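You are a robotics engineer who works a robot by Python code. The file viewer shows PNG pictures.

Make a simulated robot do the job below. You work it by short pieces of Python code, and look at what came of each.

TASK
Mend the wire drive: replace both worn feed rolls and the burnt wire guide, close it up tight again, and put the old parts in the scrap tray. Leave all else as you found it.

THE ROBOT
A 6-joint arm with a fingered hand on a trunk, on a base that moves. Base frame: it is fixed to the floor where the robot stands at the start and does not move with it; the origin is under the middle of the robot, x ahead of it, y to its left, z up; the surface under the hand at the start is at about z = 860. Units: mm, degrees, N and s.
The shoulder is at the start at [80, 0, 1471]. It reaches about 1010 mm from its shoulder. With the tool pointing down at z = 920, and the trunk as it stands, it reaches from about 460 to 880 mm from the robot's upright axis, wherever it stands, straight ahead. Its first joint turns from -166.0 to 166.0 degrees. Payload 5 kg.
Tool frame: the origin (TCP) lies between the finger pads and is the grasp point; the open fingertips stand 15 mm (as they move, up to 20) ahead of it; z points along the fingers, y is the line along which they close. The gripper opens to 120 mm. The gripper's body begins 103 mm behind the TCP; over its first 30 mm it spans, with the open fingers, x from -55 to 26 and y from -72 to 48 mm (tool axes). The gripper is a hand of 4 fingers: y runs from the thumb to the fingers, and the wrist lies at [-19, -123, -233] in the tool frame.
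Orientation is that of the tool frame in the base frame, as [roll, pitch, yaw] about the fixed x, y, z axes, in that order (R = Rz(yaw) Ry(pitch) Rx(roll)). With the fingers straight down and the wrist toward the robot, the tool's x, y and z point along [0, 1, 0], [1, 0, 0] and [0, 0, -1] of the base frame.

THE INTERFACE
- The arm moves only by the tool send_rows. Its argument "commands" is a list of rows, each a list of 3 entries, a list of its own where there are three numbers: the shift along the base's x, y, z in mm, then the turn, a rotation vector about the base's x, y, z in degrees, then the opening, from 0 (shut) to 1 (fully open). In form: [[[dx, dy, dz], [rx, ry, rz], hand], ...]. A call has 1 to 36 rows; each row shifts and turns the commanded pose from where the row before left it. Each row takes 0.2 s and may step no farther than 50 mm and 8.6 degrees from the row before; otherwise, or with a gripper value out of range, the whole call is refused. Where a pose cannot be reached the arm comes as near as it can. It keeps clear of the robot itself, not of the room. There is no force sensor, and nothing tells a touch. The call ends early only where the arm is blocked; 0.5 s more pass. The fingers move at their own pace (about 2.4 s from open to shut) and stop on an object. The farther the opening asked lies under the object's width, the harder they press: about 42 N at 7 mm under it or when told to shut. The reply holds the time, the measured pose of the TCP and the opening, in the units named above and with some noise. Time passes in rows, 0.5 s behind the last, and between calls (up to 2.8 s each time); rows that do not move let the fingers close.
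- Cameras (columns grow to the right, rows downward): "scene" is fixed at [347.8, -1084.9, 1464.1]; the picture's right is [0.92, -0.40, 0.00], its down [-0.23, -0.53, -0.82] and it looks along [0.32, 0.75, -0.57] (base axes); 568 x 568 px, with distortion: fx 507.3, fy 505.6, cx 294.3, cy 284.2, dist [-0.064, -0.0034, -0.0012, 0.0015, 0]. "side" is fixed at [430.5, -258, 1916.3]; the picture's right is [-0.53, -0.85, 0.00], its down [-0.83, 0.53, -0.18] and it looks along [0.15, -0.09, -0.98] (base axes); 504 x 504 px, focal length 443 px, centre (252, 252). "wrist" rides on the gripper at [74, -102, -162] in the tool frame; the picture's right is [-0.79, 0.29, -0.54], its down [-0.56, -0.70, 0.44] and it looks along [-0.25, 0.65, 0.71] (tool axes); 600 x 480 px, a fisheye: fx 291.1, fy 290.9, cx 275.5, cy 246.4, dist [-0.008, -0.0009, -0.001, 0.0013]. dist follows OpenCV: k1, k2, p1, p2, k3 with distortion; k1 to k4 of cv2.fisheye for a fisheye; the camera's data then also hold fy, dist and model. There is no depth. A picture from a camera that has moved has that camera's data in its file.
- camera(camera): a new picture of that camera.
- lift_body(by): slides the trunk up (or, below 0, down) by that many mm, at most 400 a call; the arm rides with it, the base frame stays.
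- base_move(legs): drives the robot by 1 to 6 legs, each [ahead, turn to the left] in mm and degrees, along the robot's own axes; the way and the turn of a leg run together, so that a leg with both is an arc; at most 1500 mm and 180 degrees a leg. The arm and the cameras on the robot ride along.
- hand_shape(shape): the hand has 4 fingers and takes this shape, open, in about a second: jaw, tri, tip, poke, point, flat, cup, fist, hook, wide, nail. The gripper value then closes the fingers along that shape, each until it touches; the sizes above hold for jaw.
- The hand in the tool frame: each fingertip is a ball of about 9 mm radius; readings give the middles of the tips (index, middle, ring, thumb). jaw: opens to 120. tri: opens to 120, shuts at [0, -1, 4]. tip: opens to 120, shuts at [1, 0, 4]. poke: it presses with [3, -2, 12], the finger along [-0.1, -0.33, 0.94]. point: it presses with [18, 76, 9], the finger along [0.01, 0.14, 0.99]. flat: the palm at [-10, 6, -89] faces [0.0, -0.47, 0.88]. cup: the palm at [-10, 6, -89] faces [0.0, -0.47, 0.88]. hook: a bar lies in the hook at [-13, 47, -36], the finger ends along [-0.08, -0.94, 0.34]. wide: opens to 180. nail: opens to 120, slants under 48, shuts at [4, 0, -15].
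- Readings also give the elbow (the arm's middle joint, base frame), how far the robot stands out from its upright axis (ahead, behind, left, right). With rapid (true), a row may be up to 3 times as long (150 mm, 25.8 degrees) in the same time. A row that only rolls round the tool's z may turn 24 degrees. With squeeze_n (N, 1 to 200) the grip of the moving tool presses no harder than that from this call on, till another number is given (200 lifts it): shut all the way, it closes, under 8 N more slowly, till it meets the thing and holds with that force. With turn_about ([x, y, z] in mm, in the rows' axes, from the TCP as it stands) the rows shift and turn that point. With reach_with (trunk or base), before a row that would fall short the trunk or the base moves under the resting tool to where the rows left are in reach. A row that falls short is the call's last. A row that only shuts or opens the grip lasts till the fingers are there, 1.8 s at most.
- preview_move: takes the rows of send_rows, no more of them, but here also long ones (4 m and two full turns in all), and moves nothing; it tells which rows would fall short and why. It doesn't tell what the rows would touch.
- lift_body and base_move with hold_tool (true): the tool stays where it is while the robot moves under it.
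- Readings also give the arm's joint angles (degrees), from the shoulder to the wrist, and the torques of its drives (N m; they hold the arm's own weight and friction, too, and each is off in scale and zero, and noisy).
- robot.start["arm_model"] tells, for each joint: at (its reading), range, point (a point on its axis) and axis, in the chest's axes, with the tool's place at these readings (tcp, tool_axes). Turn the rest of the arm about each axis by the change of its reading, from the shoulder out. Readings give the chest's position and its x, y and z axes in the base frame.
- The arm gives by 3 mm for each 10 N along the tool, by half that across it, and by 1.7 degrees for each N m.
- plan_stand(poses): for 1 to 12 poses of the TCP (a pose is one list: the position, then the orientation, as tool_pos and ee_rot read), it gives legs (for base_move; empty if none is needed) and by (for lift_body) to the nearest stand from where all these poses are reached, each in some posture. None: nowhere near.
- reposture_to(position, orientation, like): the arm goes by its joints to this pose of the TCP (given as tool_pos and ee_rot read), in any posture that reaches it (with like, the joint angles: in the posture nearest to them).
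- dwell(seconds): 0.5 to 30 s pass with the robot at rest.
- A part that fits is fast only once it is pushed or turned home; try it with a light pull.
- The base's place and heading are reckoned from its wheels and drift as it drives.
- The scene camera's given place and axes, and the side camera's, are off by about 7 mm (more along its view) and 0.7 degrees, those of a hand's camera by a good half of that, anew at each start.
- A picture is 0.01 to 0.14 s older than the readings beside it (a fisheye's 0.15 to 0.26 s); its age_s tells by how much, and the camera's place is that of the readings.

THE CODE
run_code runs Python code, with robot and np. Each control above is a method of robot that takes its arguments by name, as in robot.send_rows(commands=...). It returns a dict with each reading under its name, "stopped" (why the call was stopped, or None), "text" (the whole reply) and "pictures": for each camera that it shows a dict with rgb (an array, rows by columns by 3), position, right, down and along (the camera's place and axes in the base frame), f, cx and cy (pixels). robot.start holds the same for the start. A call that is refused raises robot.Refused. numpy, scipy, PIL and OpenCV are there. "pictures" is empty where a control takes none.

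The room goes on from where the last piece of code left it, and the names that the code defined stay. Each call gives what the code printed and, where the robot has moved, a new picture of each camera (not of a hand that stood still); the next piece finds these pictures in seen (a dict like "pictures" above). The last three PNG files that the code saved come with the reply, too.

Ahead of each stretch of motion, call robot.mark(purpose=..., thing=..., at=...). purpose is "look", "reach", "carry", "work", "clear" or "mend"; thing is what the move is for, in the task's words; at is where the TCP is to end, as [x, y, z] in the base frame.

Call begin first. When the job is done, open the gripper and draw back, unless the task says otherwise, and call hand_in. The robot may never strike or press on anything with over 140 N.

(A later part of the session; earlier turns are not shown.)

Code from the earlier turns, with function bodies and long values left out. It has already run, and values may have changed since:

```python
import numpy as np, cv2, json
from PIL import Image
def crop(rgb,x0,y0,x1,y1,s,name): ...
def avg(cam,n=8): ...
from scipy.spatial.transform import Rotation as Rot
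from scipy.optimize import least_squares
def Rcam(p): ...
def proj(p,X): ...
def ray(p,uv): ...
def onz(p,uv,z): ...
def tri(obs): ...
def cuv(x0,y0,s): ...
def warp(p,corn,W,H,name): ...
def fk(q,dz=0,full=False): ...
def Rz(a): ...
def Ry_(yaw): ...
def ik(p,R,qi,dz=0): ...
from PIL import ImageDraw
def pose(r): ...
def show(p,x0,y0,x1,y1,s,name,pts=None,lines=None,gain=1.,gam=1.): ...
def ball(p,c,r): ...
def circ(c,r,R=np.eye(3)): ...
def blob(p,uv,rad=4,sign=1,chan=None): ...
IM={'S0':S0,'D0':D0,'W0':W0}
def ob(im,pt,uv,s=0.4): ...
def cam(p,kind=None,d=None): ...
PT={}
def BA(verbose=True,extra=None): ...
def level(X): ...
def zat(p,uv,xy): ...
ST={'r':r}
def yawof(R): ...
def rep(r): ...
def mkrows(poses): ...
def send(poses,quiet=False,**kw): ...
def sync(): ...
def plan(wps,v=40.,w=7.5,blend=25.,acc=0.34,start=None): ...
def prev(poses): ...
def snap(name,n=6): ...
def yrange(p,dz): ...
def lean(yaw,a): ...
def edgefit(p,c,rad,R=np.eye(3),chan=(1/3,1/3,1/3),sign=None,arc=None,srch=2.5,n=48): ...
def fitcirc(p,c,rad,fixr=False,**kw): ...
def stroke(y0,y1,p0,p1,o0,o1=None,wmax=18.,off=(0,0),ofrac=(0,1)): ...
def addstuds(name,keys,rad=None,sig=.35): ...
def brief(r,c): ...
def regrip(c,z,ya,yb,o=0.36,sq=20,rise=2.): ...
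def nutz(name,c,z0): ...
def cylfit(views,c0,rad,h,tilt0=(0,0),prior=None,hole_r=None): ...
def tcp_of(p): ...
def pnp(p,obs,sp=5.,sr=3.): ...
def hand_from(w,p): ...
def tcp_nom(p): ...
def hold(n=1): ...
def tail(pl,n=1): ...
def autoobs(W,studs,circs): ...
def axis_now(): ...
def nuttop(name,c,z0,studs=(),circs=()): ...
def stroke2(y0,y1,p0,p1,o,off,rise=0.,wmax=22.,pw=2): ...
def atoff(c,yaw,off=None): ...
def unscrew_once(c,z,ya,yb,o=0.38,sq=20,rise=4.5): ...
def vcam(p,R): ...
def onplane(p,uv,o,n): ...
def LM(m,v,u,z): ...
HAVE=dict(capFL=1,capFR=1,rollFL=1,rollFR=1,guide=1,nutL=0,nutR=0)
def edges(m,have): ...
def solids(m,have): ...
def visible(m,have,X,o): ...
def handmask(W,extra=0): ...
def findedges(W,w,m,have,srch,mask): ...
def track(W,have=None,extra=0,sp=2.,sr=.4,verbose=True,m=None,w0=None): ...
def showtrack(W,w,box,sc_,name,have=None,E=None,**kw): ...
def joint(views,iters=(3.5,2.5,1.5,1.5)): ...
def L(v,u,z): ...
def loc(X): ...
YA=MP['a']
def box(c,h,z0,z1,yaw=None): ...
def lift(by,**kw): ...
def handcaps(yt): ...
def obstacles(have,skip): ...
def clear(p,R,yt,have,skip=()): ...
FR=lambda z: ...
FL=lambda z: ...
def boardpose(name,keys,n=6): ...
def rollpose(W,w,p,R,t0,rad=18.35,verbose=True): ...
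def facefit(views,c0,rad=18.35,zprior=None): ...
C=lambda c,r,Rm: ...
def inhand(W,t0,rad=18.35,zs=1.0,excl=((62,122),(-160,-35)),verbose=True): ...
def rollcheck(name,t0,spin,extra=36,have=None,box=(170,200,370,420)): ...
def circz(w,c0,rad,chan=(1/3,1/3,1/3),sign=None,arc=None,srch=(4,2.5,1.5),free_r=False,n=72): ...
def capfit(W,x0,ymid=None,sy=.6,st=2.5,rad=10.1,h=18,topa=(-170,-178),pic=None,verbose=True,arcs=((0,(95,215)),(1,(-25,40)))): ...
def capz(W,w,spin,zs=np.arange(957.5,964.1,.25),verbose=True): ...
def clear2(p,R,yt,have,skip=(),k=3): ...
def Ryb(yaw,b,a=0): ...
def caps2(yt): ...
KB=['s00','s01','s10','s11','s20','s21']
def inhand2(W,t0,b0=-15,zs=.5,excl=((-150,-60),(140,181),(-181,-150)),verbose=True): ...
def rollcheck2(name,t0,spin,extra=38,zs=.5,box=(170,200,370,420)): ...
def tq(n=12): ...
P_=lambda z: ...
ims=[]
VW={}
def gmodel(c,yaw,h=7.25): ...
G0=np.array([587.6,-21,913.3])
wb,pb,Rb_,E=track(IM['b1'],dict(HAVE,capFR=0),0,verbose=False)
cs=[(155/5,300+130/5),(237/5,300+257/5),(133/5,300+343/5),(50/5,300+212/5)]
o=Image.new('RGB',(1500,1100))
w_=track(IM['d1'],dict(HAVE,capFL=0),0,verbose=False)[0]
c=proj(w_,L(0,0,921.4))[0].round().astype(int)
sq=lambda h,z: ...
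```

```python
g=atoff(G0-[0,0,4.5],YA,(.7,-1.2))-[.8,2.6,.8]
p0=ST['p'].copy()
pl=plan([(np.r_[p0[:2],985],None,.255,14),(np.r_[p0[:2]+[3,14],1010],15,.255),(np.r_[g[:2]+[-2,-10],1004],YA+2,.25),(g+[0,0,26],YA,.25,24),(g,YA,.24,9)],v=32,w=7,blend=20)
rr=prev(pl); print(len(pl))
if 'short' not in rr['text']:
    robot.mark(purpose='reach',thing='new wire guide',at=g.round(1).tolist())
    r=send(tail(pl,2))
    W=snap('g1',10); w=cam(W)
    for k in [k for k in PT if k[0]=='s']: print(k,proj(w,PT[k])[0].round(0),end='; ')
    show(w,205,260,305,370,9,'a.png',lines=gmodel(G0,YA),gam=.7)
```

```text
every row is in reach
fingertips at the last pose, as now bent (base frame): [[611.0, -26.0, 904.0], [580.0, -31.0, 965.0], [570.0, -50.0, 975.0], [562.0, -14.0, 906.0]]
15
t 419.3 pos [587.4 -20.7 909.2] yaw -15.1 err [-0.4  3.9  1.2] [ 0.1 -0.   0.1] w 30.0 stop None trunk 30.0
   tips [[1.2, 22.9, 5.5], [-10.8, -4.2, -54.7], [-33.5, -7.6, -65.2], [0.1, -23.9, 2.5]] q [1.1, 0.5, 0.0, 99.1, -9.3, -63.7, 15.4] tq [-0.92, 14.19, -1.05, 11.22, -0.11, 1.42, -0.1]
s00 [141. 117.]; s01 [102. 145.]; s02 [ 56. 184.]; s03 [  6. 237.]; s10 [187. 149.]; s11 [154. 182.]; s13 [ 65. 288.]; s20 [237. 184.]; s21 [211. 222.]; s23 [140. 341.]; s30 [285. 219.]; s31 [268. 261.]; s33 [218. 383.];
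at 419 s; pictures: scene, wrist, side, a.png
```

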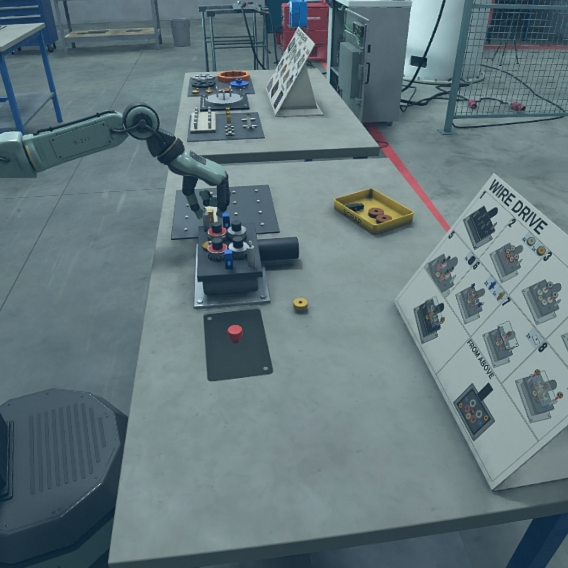

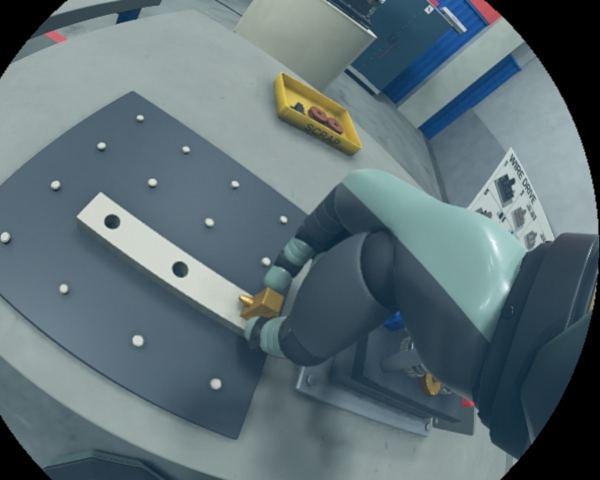

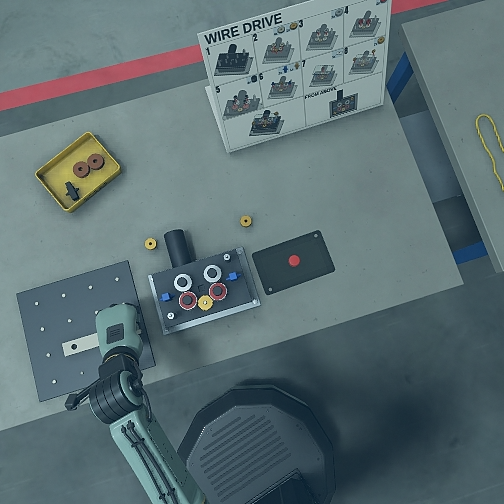

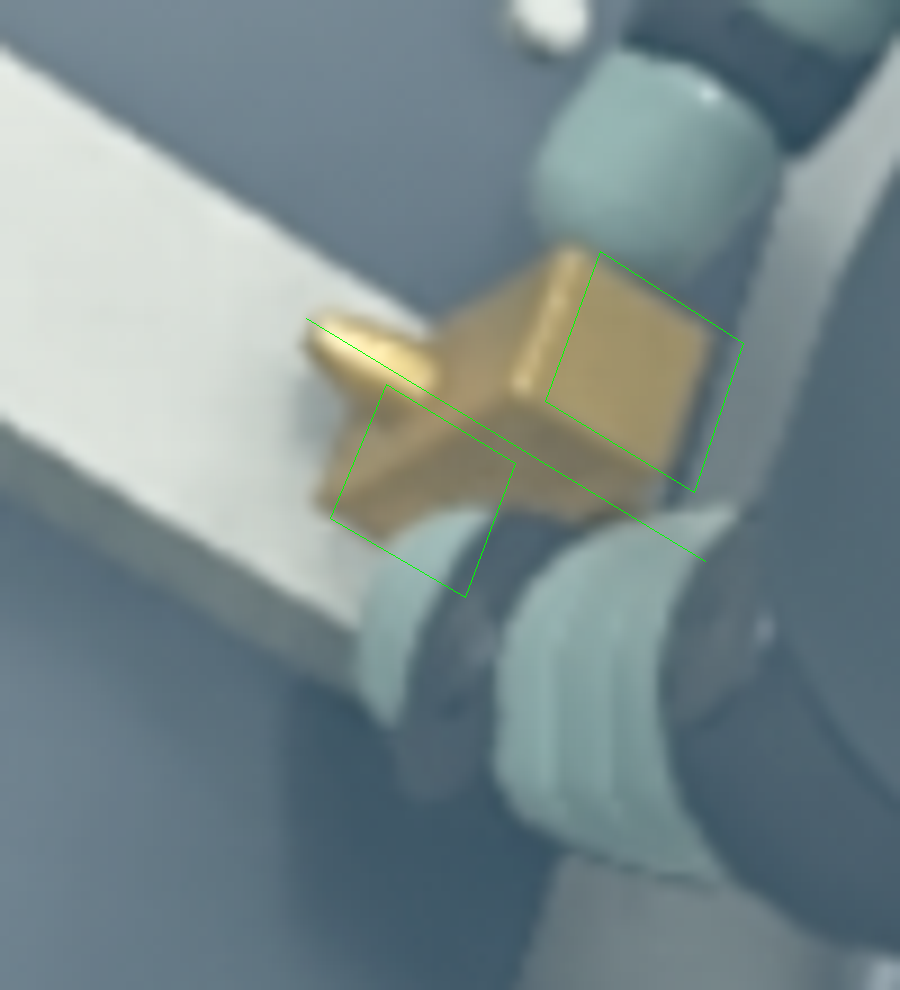

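```python
W=IM['g1']; KG=['s00','s01','s02','s10','s11','s13','s20','s21','s23','s33']
w,e,d_=pnp(W,autoobs(W,KG,[]),1.5,.25); p,R=hand_from(w,W); print(e,p,p-ST['p'],(G0-p)@R)
HG=7.2; LG=35.6
def gsegs(h=HG,Lg=LG):
    # tool-like axes: x left, y to the index, z down; only edges against something that is not brass
    return [((h,h,0),(-h,h,0),(.15,.85)),((-h,h,0),(-h,-h,0),(.15,.75)),((h,h,0),(h,h,Lg),(.06,.5)),((h,h,Lg),(h,-h,Lg),(.35,.9)),((h,-h,Lg),(-h,-h,Lg),(.08,.35))]
def guidefit(W,x0,segs=None,sy=.6,sr=(1.,4.,1.),ymid=None,pic=None,verbose=True,sz=3.):
    w=cam(W); p,R=hand_from(w,W); segs=segs or gsegs(); x=np.array(x0,float)
    g=W['rgb'].astype(np.float32)@np.array([1,0,-1],np.float32)
    T=lambda x,q:p+(x[:3]+np.atleast_2d(q)@Rot.from_rotvec(np.radians(x[3:])).as_matrix().T)@R.T
    Q=[];Qd=[]
    for a,b,(t0,t1) in segs:
        a,b=np.array(a,float),np.array(b,float); t=np.linspace(t0,t1,max(4,int(np.linalg.norm(b-a)*(t1-t0)*1.2)))[:,None]; Q.append(a+(b-a)*t); Qd.append(a+(b-a)*(t+.01))
    Q=np.concatenate(Q); Qd=np.concatenate(Qd)
    for srch in(4,2.5,1.5):
        U=proj(w,T(x,Q)); D=proj(w,T(x,Qd))-U; N=np.c_[D[:,1],-D[:,0]]/np.linalg.norm(D,axis=1)[:,None]
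        cen=proj(w,T(x,np.c_[np.zeros((len(Q),2)),np.clip(Q[:,2],6,Q[:,2].max()-6)])); N*=np.sign(((U-cen)*N).sum(1))[:,None]
        s=np.arange(-srch-1,srch+1.01,.1); ok=[];Eo=[]
        for i in range(len(Q)):
            xy=(U[i]+s[:,None]*N[i]).astype(np.float32); v=cv2.remap(g,xy[None,:,0],xy[None,:,1],cv2.INTER_CUBIC)[0]; dv=-(v[14:]-v[:-14]); sm=s[7:-7]; k=np.argmax(dv)
            if 2<k<len(dv)-3 and dv[k]>6:
                m=np.abs(sm-sm[k])<1.2; ww=np.clip(dv[m]-.6*dv[k],0,None); ok.append(i); Eo.append(U[i]+N[i]*(ww@sm[m])/ww.sum())
        Eo=np.array(Eo)
        f=lambda x_:np.r_[((proj(w,T(x_,Q[ok]))-Eo)*N[ok]).sum(1)/.6,(x_[1]-(x0[1] if ymid is None else ymid))/sy,(x_[2]-x0[2])/sz,(x_[3:]-np.array(x0[3:]))/np.array(sr)]
        s_=least_squares(f,x,loss='soft_l1'); x=s_.x
    tip=(T(x,[0,0,LG+10.5])[0]-p)@R
    if verbose: print('   guide top',x.round(2),'stem tip',tip.round(2),len(ok),'med',np.median(np.abs(s_.fun[:-5])*.6).round(2))
    if pic:
        sq=lambda z,h:T(x,[(h,h,z),(h,-h,z),(-h,-h,z),(-h,h,z),(h,h,z)])
        im=show(w,220,275,295,345,12,None,lines=[sq(0,HG),sq(LG,HG),sq(LG+10.5,5.4)],gam=.6); d=ImageDraw.Draw(im)
        for u,v in Eo: u=(u-220+.5)*12; v=(v-275+.5)*12; d.ellipse([u-2,v-2,u+2,v+2],fill=(255,0,255))
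        im.save(pic)
    return x,tip
t0=(G0-p)@R
xg,tip=guidefit(W,np.r_[t0,0,0,0],sy=2,sz=.7,pic='a.png')
```

```text
0.14078476399341192 [588.70084478 -21.96688848 909.67556917] [0.92558707 2.62249133 1.67556917] [ 0.65830211 -1.30514708 -3.62580485]
   guide top [ 1.44 -0.96 -3.04 -1.45 -0.86  0.3 ] stem tip [ 0.75  0.21 43.04] 53 med 0.13
at 419 s; pictures: a.png
```

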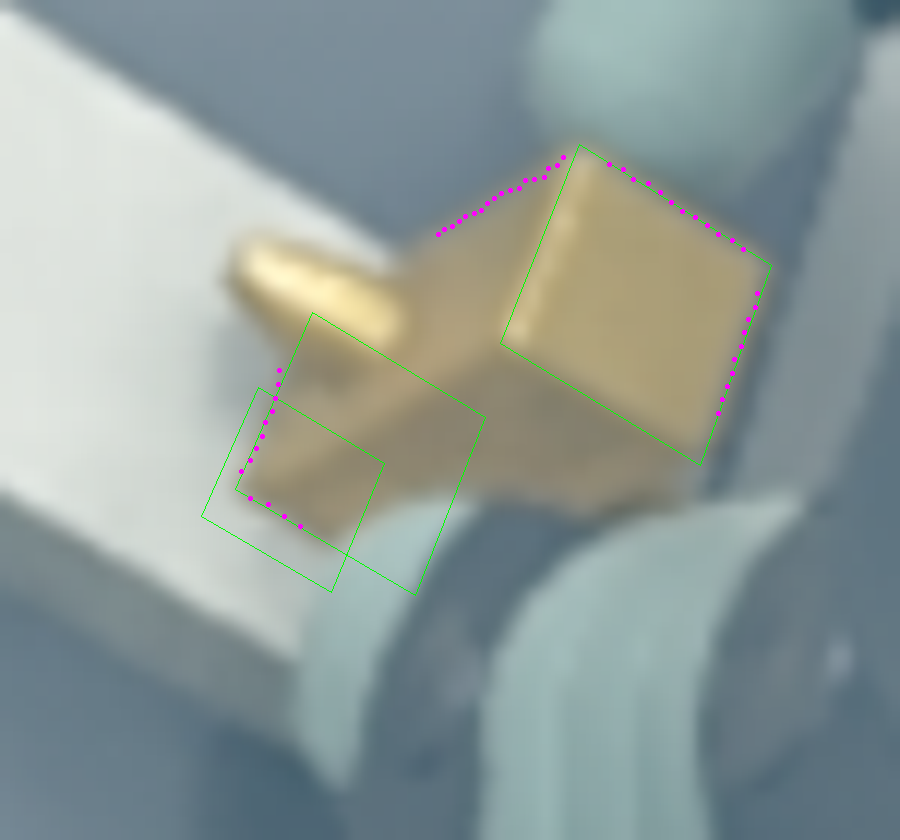

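```python
xg0=xg.copy()
t1=ST['p']+ST['R']@np.array([.3,0,.3])
r=send([(t1,ST['R'],.24),(t1,ST['R'],0.),(t1,ST['R'],0.)],squeeze_n=24)
W=snap('g2',10); xg,tip=guidefit(W,xg0,sy=1,sz=.7)
robot.mark(purpose='carry',thing='new wire guide',at=L(0,0,954.3).round(1).tolist())
r=send(tail(plan([(t1+[0,0,20],None,0.)],v=5,acc=.6),2))
W=snap('g3',10); xg,tip=guidefit(W,xg,sy=1,sz=.7,pic='a.png')
```

```text
t 421.4 pos [587.8 -20.7 908.7] yaw -15.1 err [-0.1  3.6  1. ] [ 0.1 -0.1  0.1] w 10.2 stop None trunk 30.0
   tips [[2.5, 12.2, 4.9], [-11.7, -5.7, -64.0], [-32.7, -7.0, -72.8], [-0.3, -14.8, 3.4]] q [1.1, 0.4, 0.0, 99.0, -9.3, -63.5, 15.5] tq [0.16, 14.04, -1.72, 10.63, -0.21, 1.08, -0.12]
   guide top [ 0.79 -0.84 -3.03 -1.19 -1.14 -2.41] stem tip [-0.11  0.14 43.05] 53 med 0.26
t 423.1 pos [586.7 -20.1 929.6] yaw -15.1 err [-1.2  4.2  1.9] [ 0.1 -0.   0.1] w 9.5 stop None trunk 30.0
   tips [[2.5, 12.2, 4.9], [-11.2, -2.7, -68.7], [-33.3, -5.0, -77.1], [-0.3, -14.8, 3.4]] q [1.0, 0.6, 0.0, 102.2, -9.1, -66.9, 14.9] tq [0.17, 15.85, -1.44, 10.8, -0.05, 1.54, -0.09]
   guide top [ 0.93 -0.72 -2.73 -0.76  2.11 -1.96] stem tip [ 2.63 -0.13 43.34] 51 med 0.4
at 423 s; pictures: scene, wrist, side, a.png
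```

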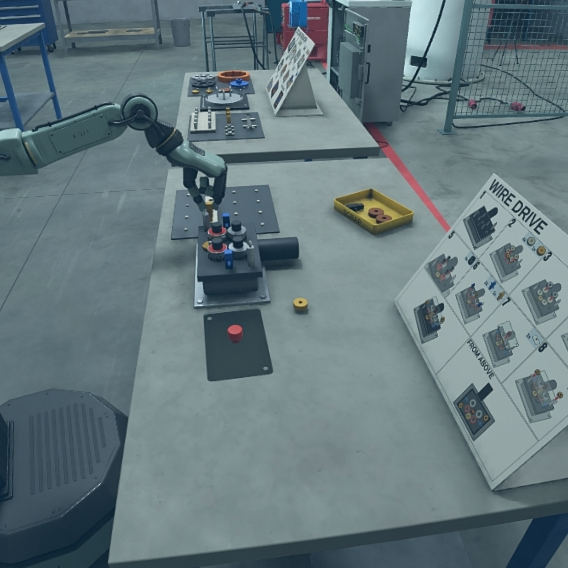

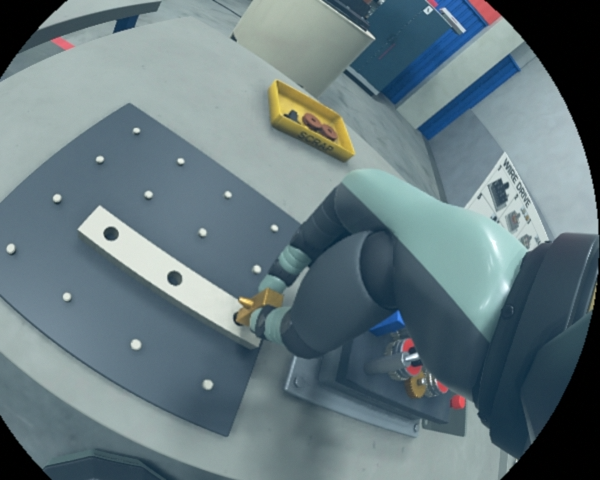

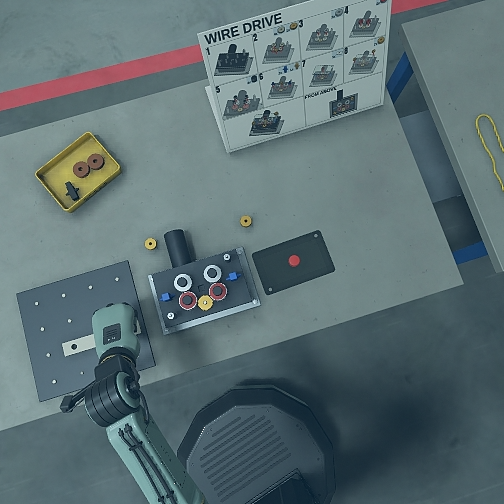

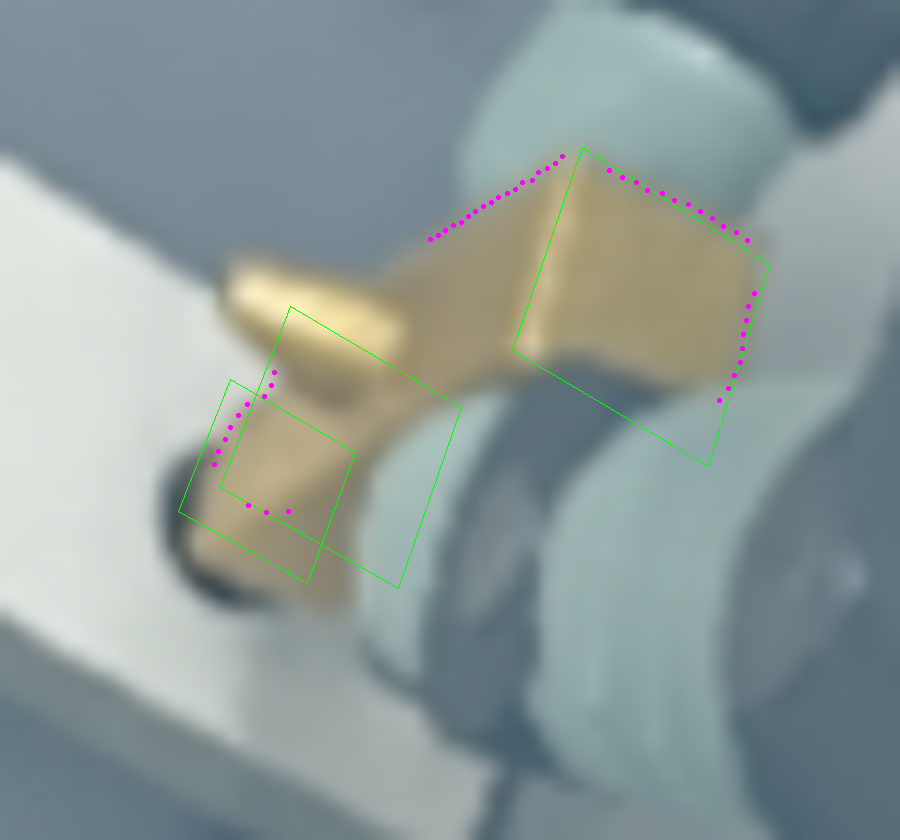

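```python
def gsegs2(h=HG,Lg=LG,hs=5.4,Ls=10.5):
    Z=Lg+Ls
    return [((h,h,0),(-h,h,0),(.15,.85)),((-h,h,0),(-h,-h,0),(.15,.6)),((h,h,0),(h,h,Lg),(.06,.5)),((hs,hs,Z),(hs,-hs,Z),(.25,.85)),((hs,-hs,Z),(-hs,-hs,Z),(.15,.85)),((h,1.6,21),(18,1.2,21),(.9,1.))][:5]
for hs,Ls in((5.4,10.5),(5.4,12),(5.8,10.5),(5.8,12)):
    x,tip=guidefit(W,[.9,-.9,-3,2.5,0,-3],segs=gsegs2(hs=hs,Ls=Ls),sy=.8,sr=(3,4,3),sz=.5)
x,tip=guidefit(W,[.9,-.9,-3,2.5,0,-3],segs=gsegs2(),sy=.8,sr=(3,4,3),sz=.5,pic='a.png')
# old guide in the tray: proportions
wd=cam(IM['d5']); f=lambda u,v,z:onz(wd,(170+(u-560)/6.4-.42,295+(v-550)/6.4-.42),z)
zt=863+14.4
A,B,C_,D_=f(662,938,zt),f(800,987,zt),f(755,685,zt),f(878,727,zt); S1,S2=f(800,620,zt-1.8),f(889,655,zt-1.8)
print(np.linalg.norm(A-B),np.linalg.norm(A-C_),np.linalg.norm(C_-D_),np.linalg.norm(S1-S2),np.linalg.norm(((S1+S2)-(C_+D_))[:2]/2))
```

```text
guide top [ 1.03 -0.49 -2.99  2.26  0.67 -5.78] stem tip [ 1.48 -2.33 43.08] 53 med 0.15
   guide top [ 1.12 -0.57 -2.95  1.23 -0.16 -5.27] stem tip [ 0.94 -1.56 43.13] 53 med 0.15
   guide top [ 1.11 -0.53 -2.97  1.72  0.04 -5.32] stem tip [ 1.07 -1.91 43.11] 54 med 0.14
   guide top [ 1.15 -0.59 -2.94  0.68 -0.69 -5.16] stem tip [ 0.58 -1.12 43.15] 54 med 0.13
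   guide top [ 1.03 -0.49 -2.99  2.26  0.67 -5.78] stem tip [ 1.48 -2.33 43.08] 53 med 0.15
13.662588541462458 34.331634686496244 13.800846348418057 10.669002788599613 12.712326179088173
at 423 s; pictures: a.png
```

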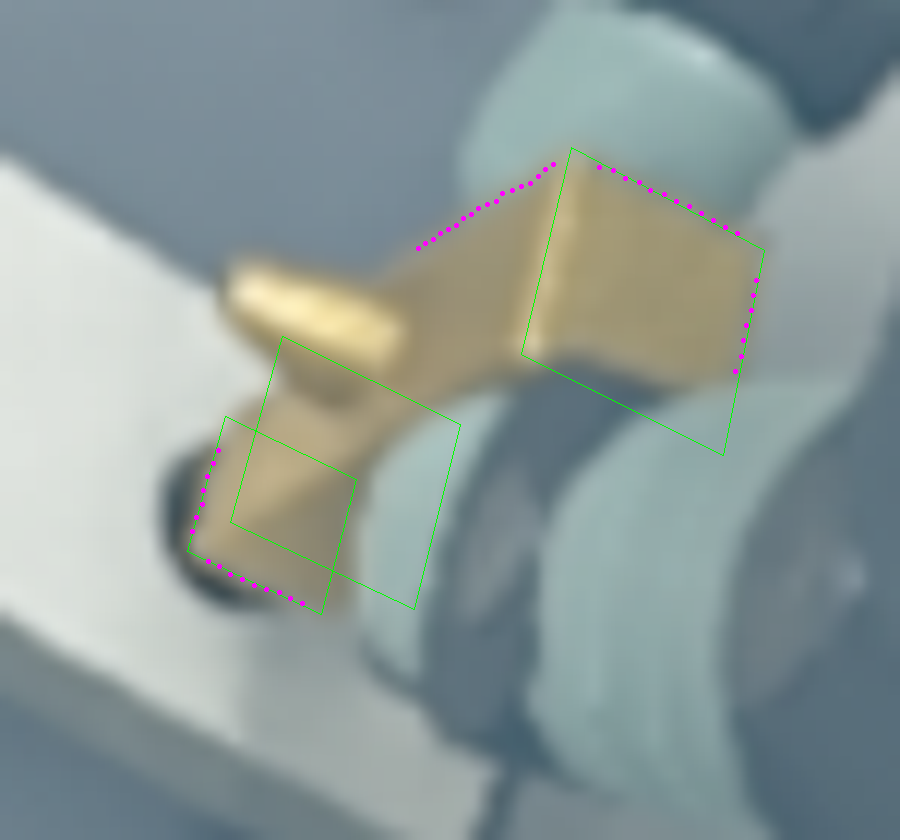

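```python
HG=7.05; LG=35.; LS=13.
guidefit(IM['g1'],[1,-1,-3.3,0,0,0],segs=gsegs(HG,LG),sy=2,sz=.7,sr=(3,4,3))
def gfit(W,x0,pic=None):
    x,_=guidefit(W,x0,segs=gsegs2(HG,LG,5.45,LS),sy=.8,sr=(3,4,3),sz=.5,pic=pic,verbose=False)
    Rg=Rot.from_rotvec(np.radians(x[3:])).as_matrix(); tip=x[:3]+Rg@[0,0,LG+LS]; print('   guide',x.round(2),'tip',tip.round(2)); return x,Rg,tip
xg,Rg,tip=gfit(W,[.9,-.9,-3,1.5,0,-4])
RG=Ry_(YA)@Rot.from_rotvec(np.radians([xg[3]+.3,0,xg[5]*.95])).as_matrix().T; print(yawof(RG),RG[:,2])
SOCK=L(.05,-.15,921.4)
g=SOCK+[0,0,12]-RG@tip-[.8,2.4,1.]
print(clear2(L(0,0,954.5),RG,14,HAVE),clear2(L(0,0,954.5),RG,23,HAVE))
p0=ST['p'].copy()
pl=plan([(np.r_[p0[:2]+[3,-6],1036],RG,0.),(np.r_[g[:2],1036],RG,0.),(g+[0,0,22],RG,0.,20),(g,RG,0.,9)],v=30,w=7,blend=22)
rr=prev(pl); print(len(pl),g)
```

```text
guide top [ 1.44 -0.8  -3.2  -0.54 -0.04 -0.05] stem tip [ 1.41 -0.38 42.29] 52 med 0.09
   guide [ 1.22 -0.45 -3.07  1.09 -0.39 -6.01] tip [ 0.84 -1.35 44.92]
-20.86347110313429 [ 0.02312832 -0.00751887 -0.99970423]
[(6.4, 'tt', 'rollFL'), (6.4, 'ttx', 'rollFL'), (7.4, 'it', 'PR')] [(5.4, 'ttx', 'rollFL'), (5.5, 'tt', 'rollFL'), (5.9, 'ttx', 'pins')]
every row is in reach
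fingertips at the last pose, as now bent (base frame): [[586.0, -214.0, 973.0], [566.0, -221.0, 1047.0], [556.0, -241.0, 1055.0], [560.0, -208.0, 975.0]]
16 [ 574.72960577 -216.68623366  977.33716209]
at 423 s; pictures: scene, wrist, side
```

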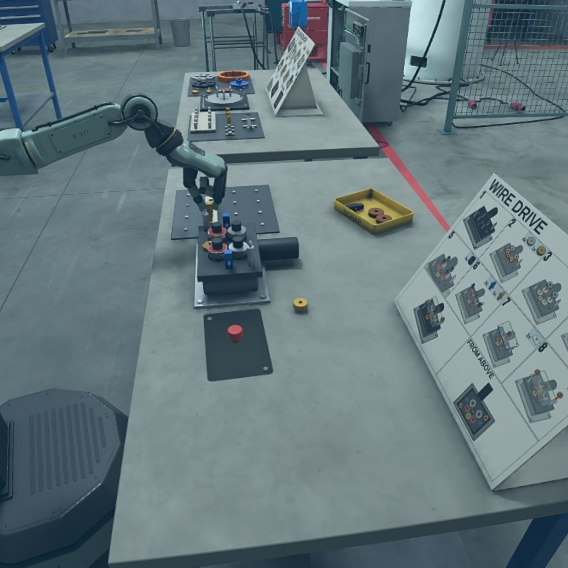

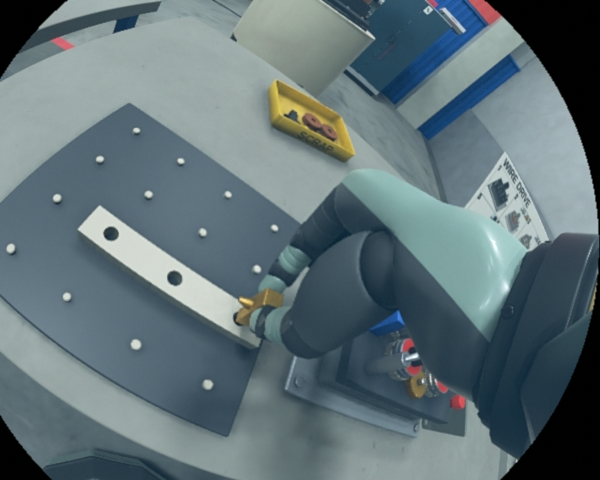

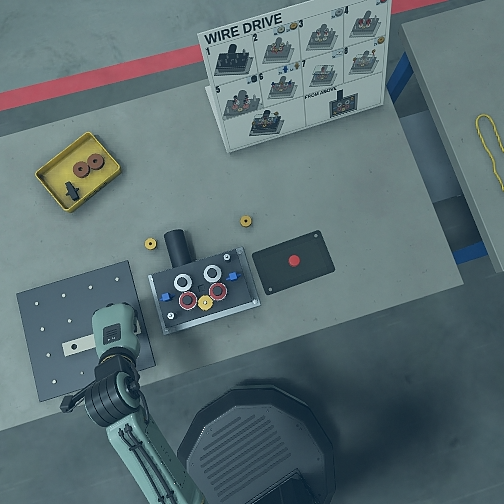

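```python
r=send(tail(pl,2))
def gcheck(name,x0,pic='a.png'):
    W=snap(name,12); x,Rg,tip=gfit(W,x0,pic=pic); w,p,R,E=track(W,HAVE,36)
    tp=p+R@tip; top=p+R@x[:3]; Rw=R@Rg
    print('tip',loc(tp).round(2),'top',loc(top).round(2),'yaw err',(yawof(Rw)-YA).round(2),'tcp-cmd',(p-ST['p']).round(2))
    return x,w,p,R,tp,top,Rw
x,w,p,R,tp,top,Rw=gcheck('g4',xg)
show(w,190,240,330,390,6,'b.png',lines=[sq(6.9,921.4)],gam=.6)
```

```text
t 426.9 pos [ 573.3 -213.1  979.3] yaw -20.9 err [-1.4  3.6  2. ] [-0.4  0.  -0. ] w 10.1 stop None trunk 30.0
   tips [[2.2, 13.1, 5.8], [-11.2, -2.7, -68.7], [-33.3, -5.0, -77.1], [1.7, -15.0, 2.8]] q [26.7, 5.5, 0.0, 104.3, 3.6, -71.6, -5.9] tq [-0.27, 16.6, -1.11, 11.32, 0.29, 1.48, -0.1]
   guide [ 1.38 -0.46 -3.13  1.35  0.46 -2.07] tip [ 1.74 -1.6  44.86]
   track n 178 med 0.16 tcp [ 575.01 -214.37  978.5 ] yaw -20.76 nom [ 575.1 -214.9  978.5]
tip [-6.1000e-01  4.2000e-01  9.3361e+02] top [-6.6000e-01  1.5000e-01  9.8161e+02] yaw err -3.53 tcp-cmd [0.28 2.32 1.16]
at 427 s; pictures: scene, wrist, side, a.png, b.png
```

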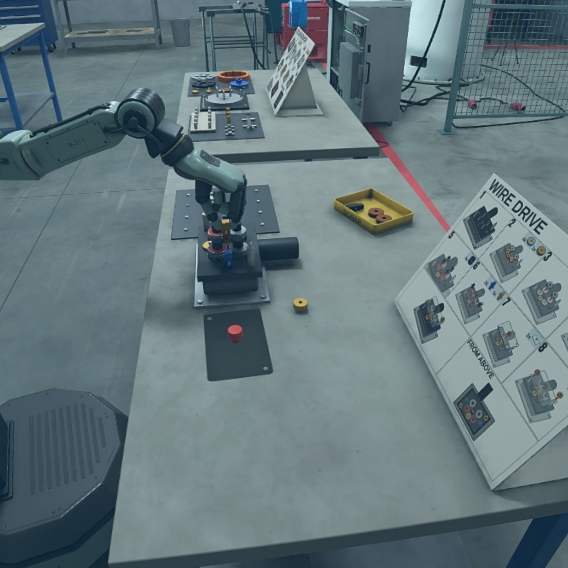

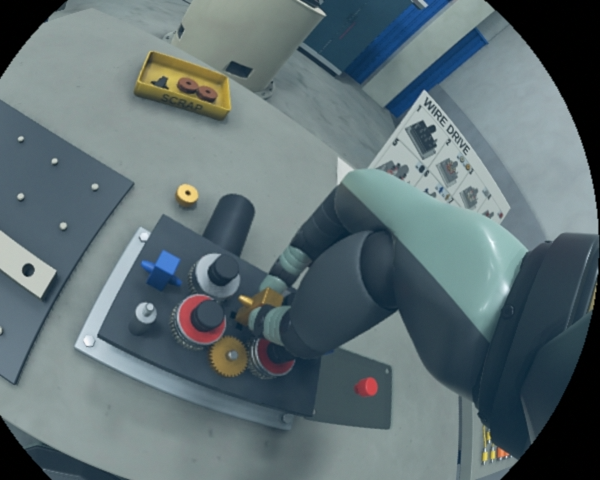

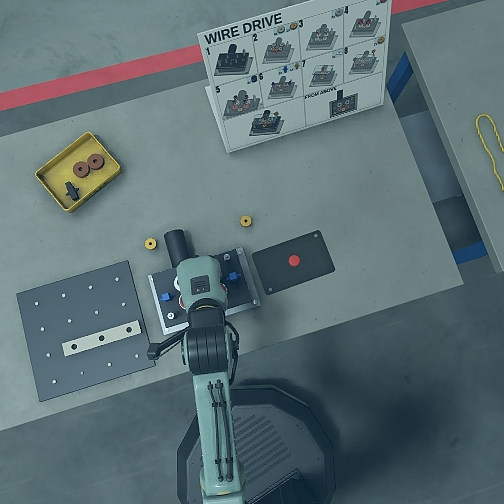

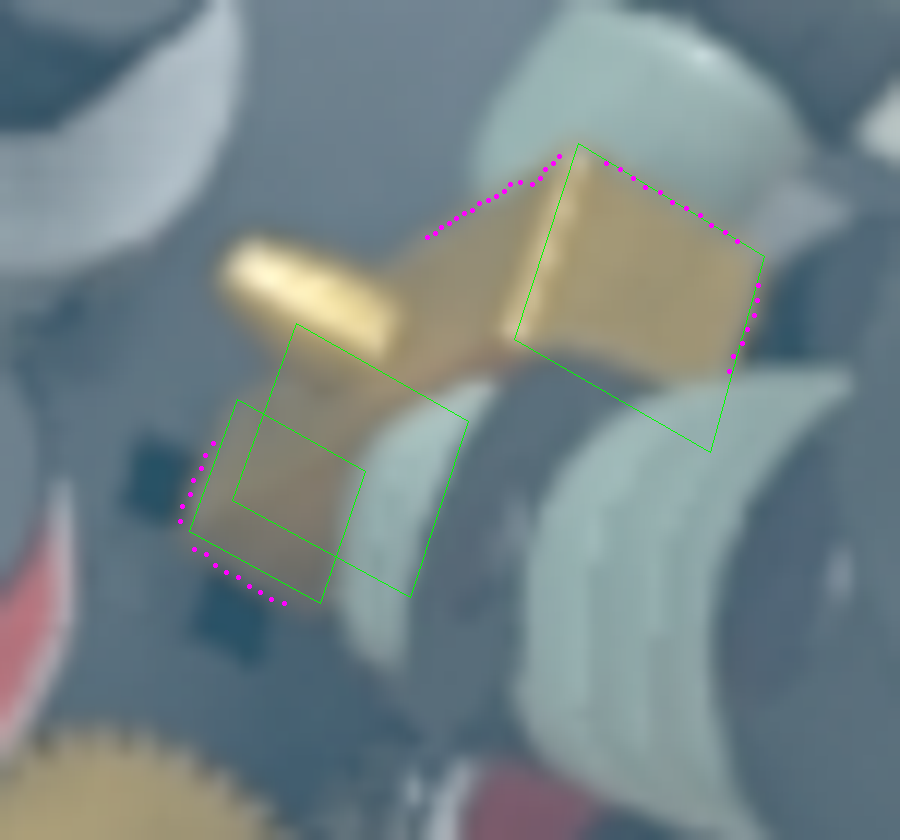

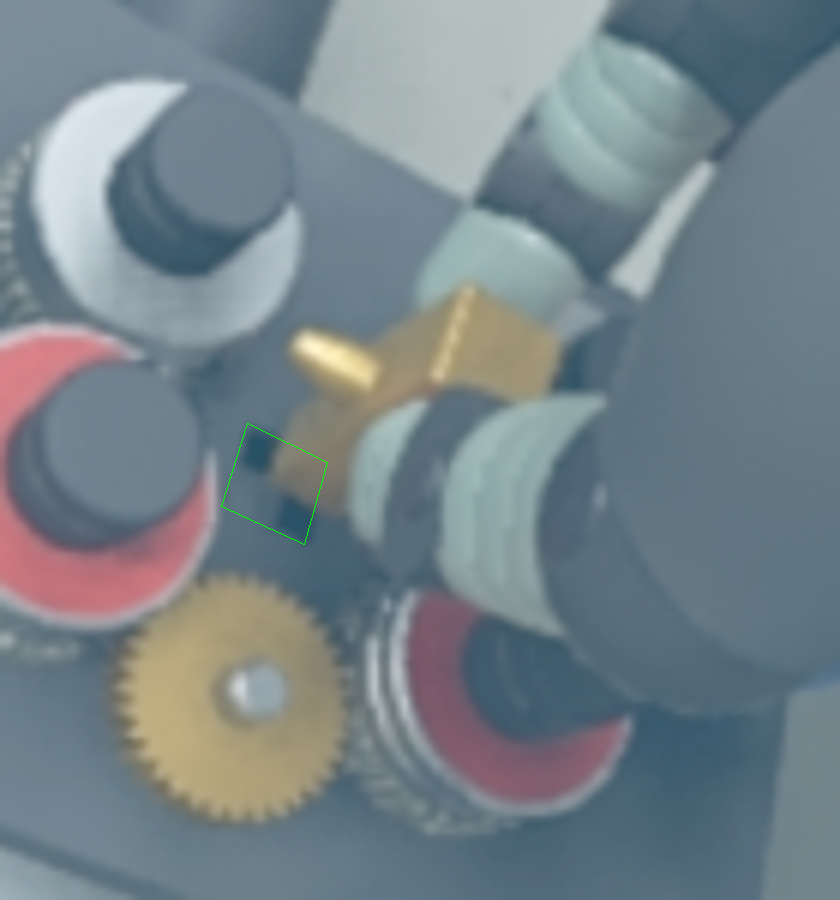

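```python
tipT=(tp-p)@R
R1=Rz(3.3)@ST['R']; dtip=SOCK+[0,0,1.8]-tp
t1=ST['p']+ST['R']@tipT+dtip-R1@tipT
r=send(tail(plan([(t1,R1,0.)],v=4,w=2,acc=.6),2))
x,w,p,R,tp,top,Rw=gcheck('g5',x)
show(w,190,240,330,390,6,'b.png',lines=[sq(6.9,921.4)],gam=.6)
```

```text
t 428.4 pos [ 574.8 -215.3  969.1] yaw -17.6 err [-0.5  2.1  2.2] [-0.3  0.2 -0. ] w 10.1 stop None trunk 30.0
   tips [[2.2, 13.1, 5.8], [-11.2, -2.7, -68.7], [-33.3, -5.0, -77.1], [1.7, -15.0, 2.8]] q [27.9, 5.7, 0.0, 102.4, 6.5, -70.4, -10.5] tq [-0.34, 17.02, -1.84, 11.75, 0.39, 1.45, -0.07]
   guide [ 1.46 -0.52 -3.11  0.85  0.19 -1.03] tip [ 1.61 -1.23 44.88]
   track n 179 med 0.18 tcp [ 575.46 -215.36  968.66] yaw -17.4 nom [ 574.6 -215.6  969. ]
tip [ 2.1000e-01 -5.6000e-01  9.2376e+02] top [-9.0000e-02 -6.4000e-01  9.7176e+02] yaw err -1.22 tcp-cmd [0.14 2.06 1.74]
at 428 s; pictures: scene, wrist, side, a.png, b.png
```

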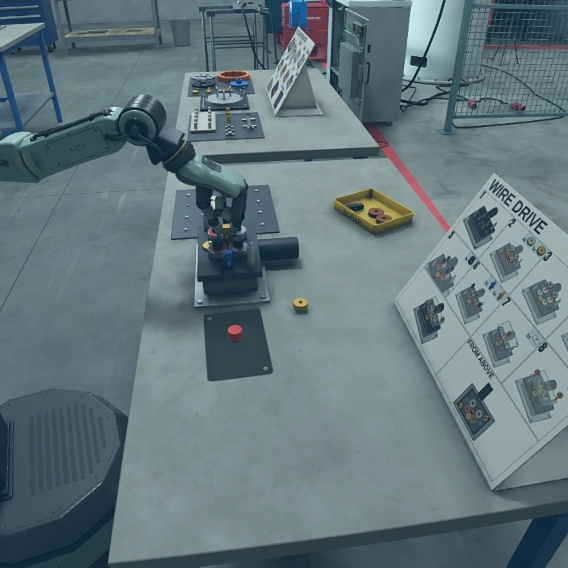

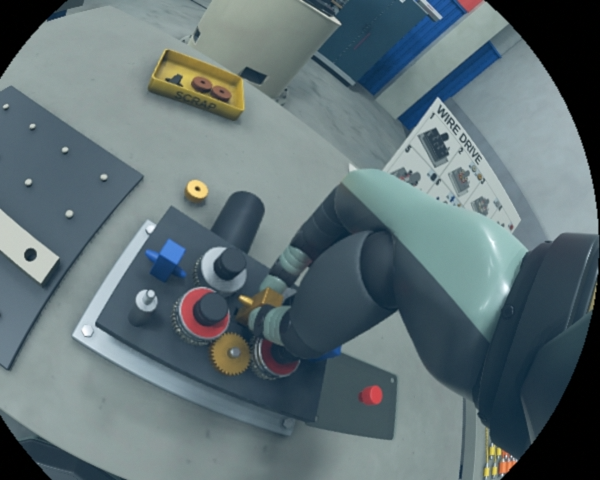

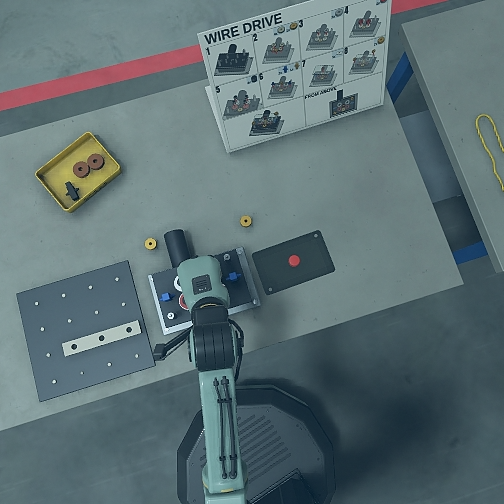

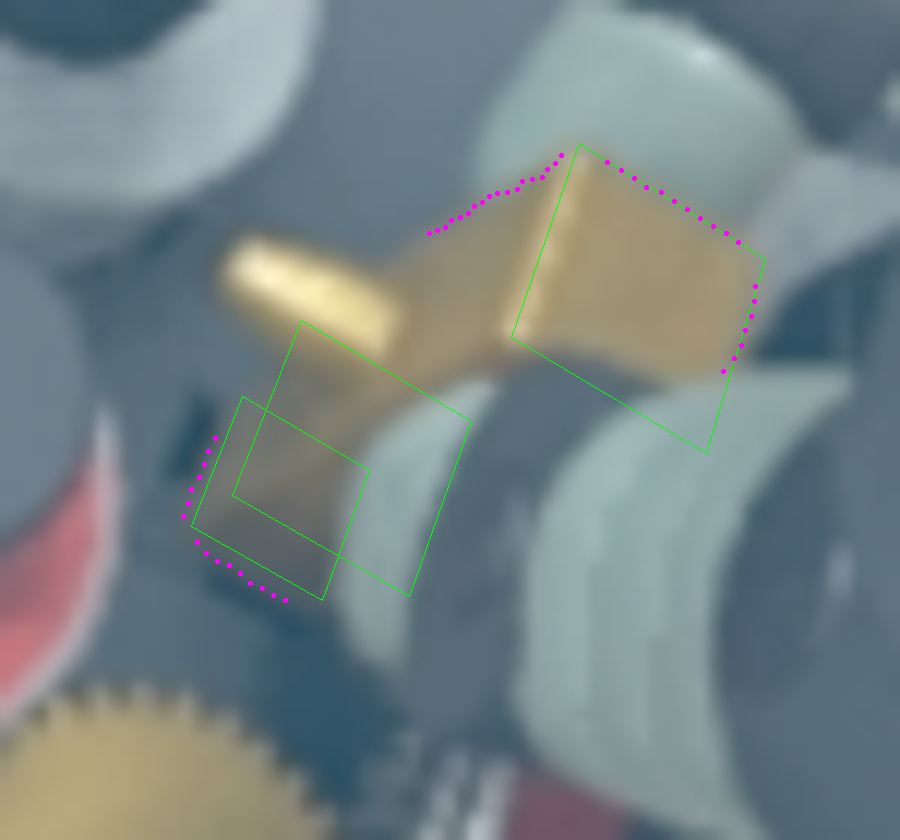

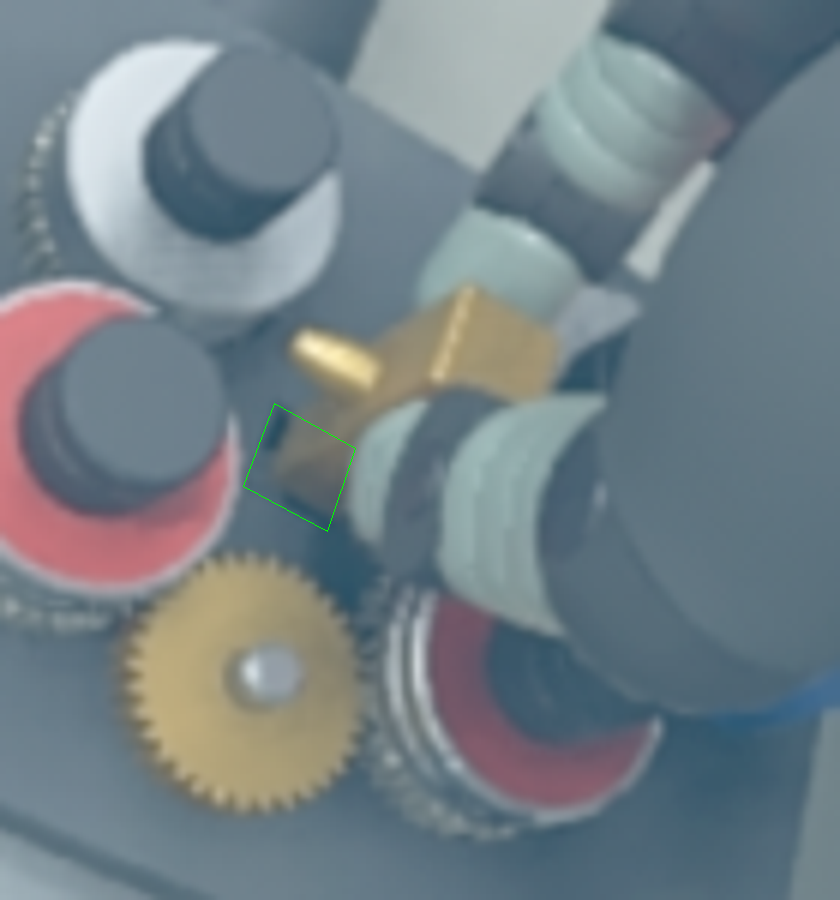

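```python
robot.mark(purpose='work',thing='new wire guide',at=L(0,0,954.3).round(1).tolist())
R1=Rz(1.0)@ST['R']; t1=ST['p']+Rz(YA)@np.array([-.1,.35,0])+[0,0,-1]
r=send(tail([(t1,R1,0.)]+plan([(t1+[0,0,-8],None,0.)],v=2.2,acc=.9,start=(t1,R1,0.)),2))
W=snap('g6',12); w,p,R,E=track(W,HAVE,36); print('tcp-cmd',p-ST['p'])
show(w,190,240,330,390,6,'b.png',lines=[sq(6.9,921.4),np.array([p+R@(x[:3]+[a*HG,b*HG,0]) for a,b in((1,1),(1,-1),(-1,-1),(-1,1),(1,1))])],gam=.6)
```

```text
t 430.1 pos [ 574.3 -213.7  958.9] yaw -16.5 err [-1.   3.3  1. ] [-0.3  0.3  0.1] w 10.0 stop None trunk 30.0
   tips [[2.2, 13.1, 5.8], [-11.2, -2.7, -68.7], [-33.3, -5.0, -77.1], [-0.1, -13.9, 3.2]] q [28.0, 5.6, 0.0, 100.9, 7.4, -69.0, -11.9] tq [-0.32, 16.95, -1.45, 11.67, 0.48, 1.51, -0.07]
   track n 176 med 0.2 tcp [ 575.74 -214.74  958.75] yaw -16.45 nom [ 576.2 -214.8  959.3]
tcp-cmd [0.42350968 2.30728481 0.82637456]
at 430 s; pictures: scene, wrist, side, b.png
```

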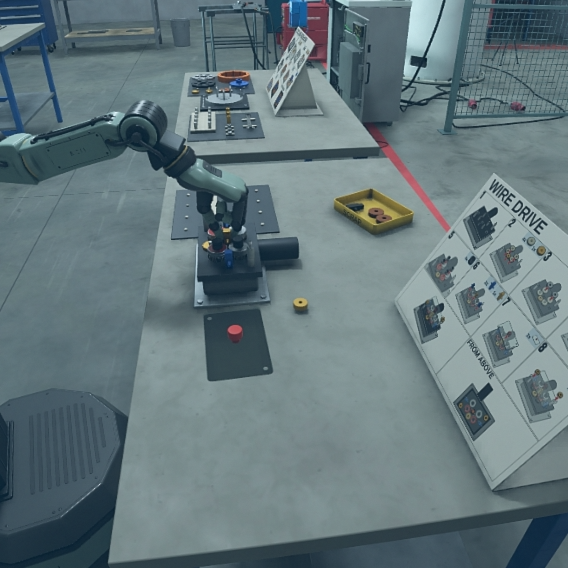

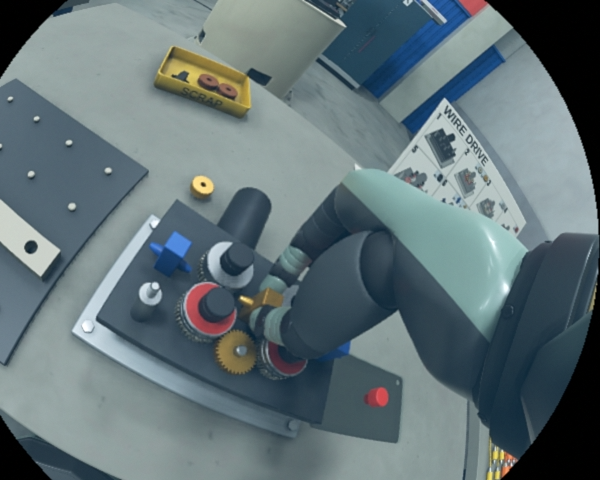

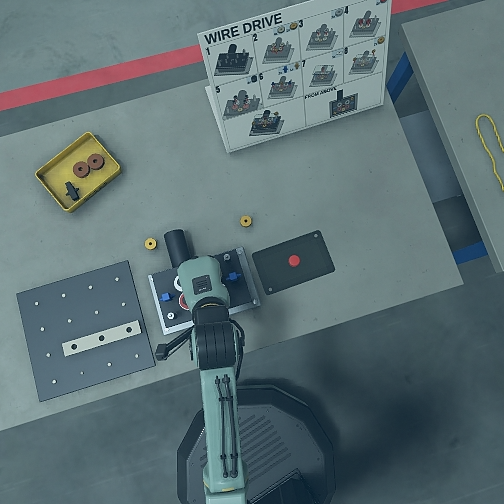

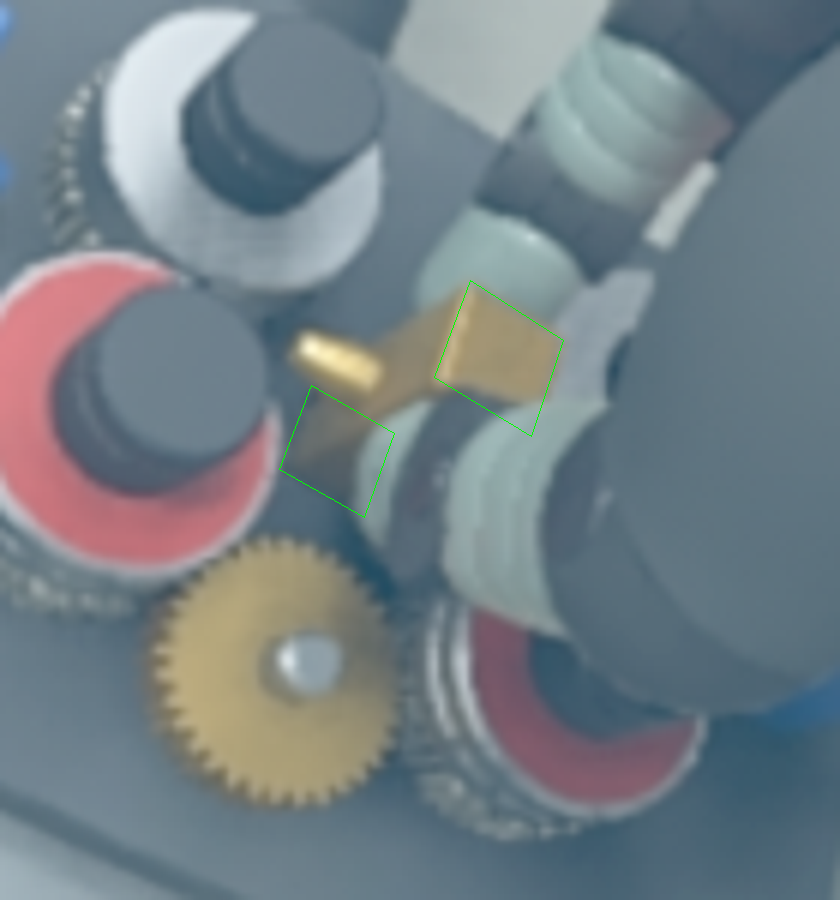

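```python
t1=ST['p']+[0,0,-11.5]
r=send(tail(plan([(t1,None,0.)],v=2.4,acc=.9),2),squeeze_n=28)
W=snap('g7',12); w,p,R,E=track(W,HAVE,36); print('tcp-cmd',p-ST['p'])
x2,_=guidefit(W,x,segs=gsegs2(HG,LG,5.45,LS)[:3],sy=.5,sr=(.5,1,3),sz=2); print(loc(p+R@x2[:3]))
show(w,190,240,330,390,6,'b.png',lines=[sq(7.05,921.4),sq(7.05,957.6)],gam=.6)
```

```text
t 431.8 pos [ 574.5 -213.7  952.7] yaw -16.6 err [-0.8  3.3  6.3] [-0.4 -0.3 -0. ] w 9.1 stop None trunk 30.0
   tips [[2.2, 13.1, 5.8], [-11.2, -2.7, -68.7], [-33.3, -5.0, -77.1], [-0.1, -13.9, 3.2]] q [28.0, 5.4, 0.0, 100.0, 7.5, -67.3, -12.0] tq [-0.69, 11.75, -1.48, 6.82, 0.0, 0.63, -0.09]
   track n 168 med 0.21 tcp [ 575.94 -214.54  953.8 ] yaw -16.49 nom [ 576.1 -216.1  954.5]
tcp-cmd [0.62197102 2.51217325 7.37489188]
   guide top [ 1.02 -0.44 -3.85  0.8   0.41 -2.88] stem tip [ 1.33 -1.08 41.64] 36 med 0.11
[ 1.4000e-01 -1.7000e-01  9.5764e+02]
at 432 s; pictures: scene, wrist, side, b.png
```

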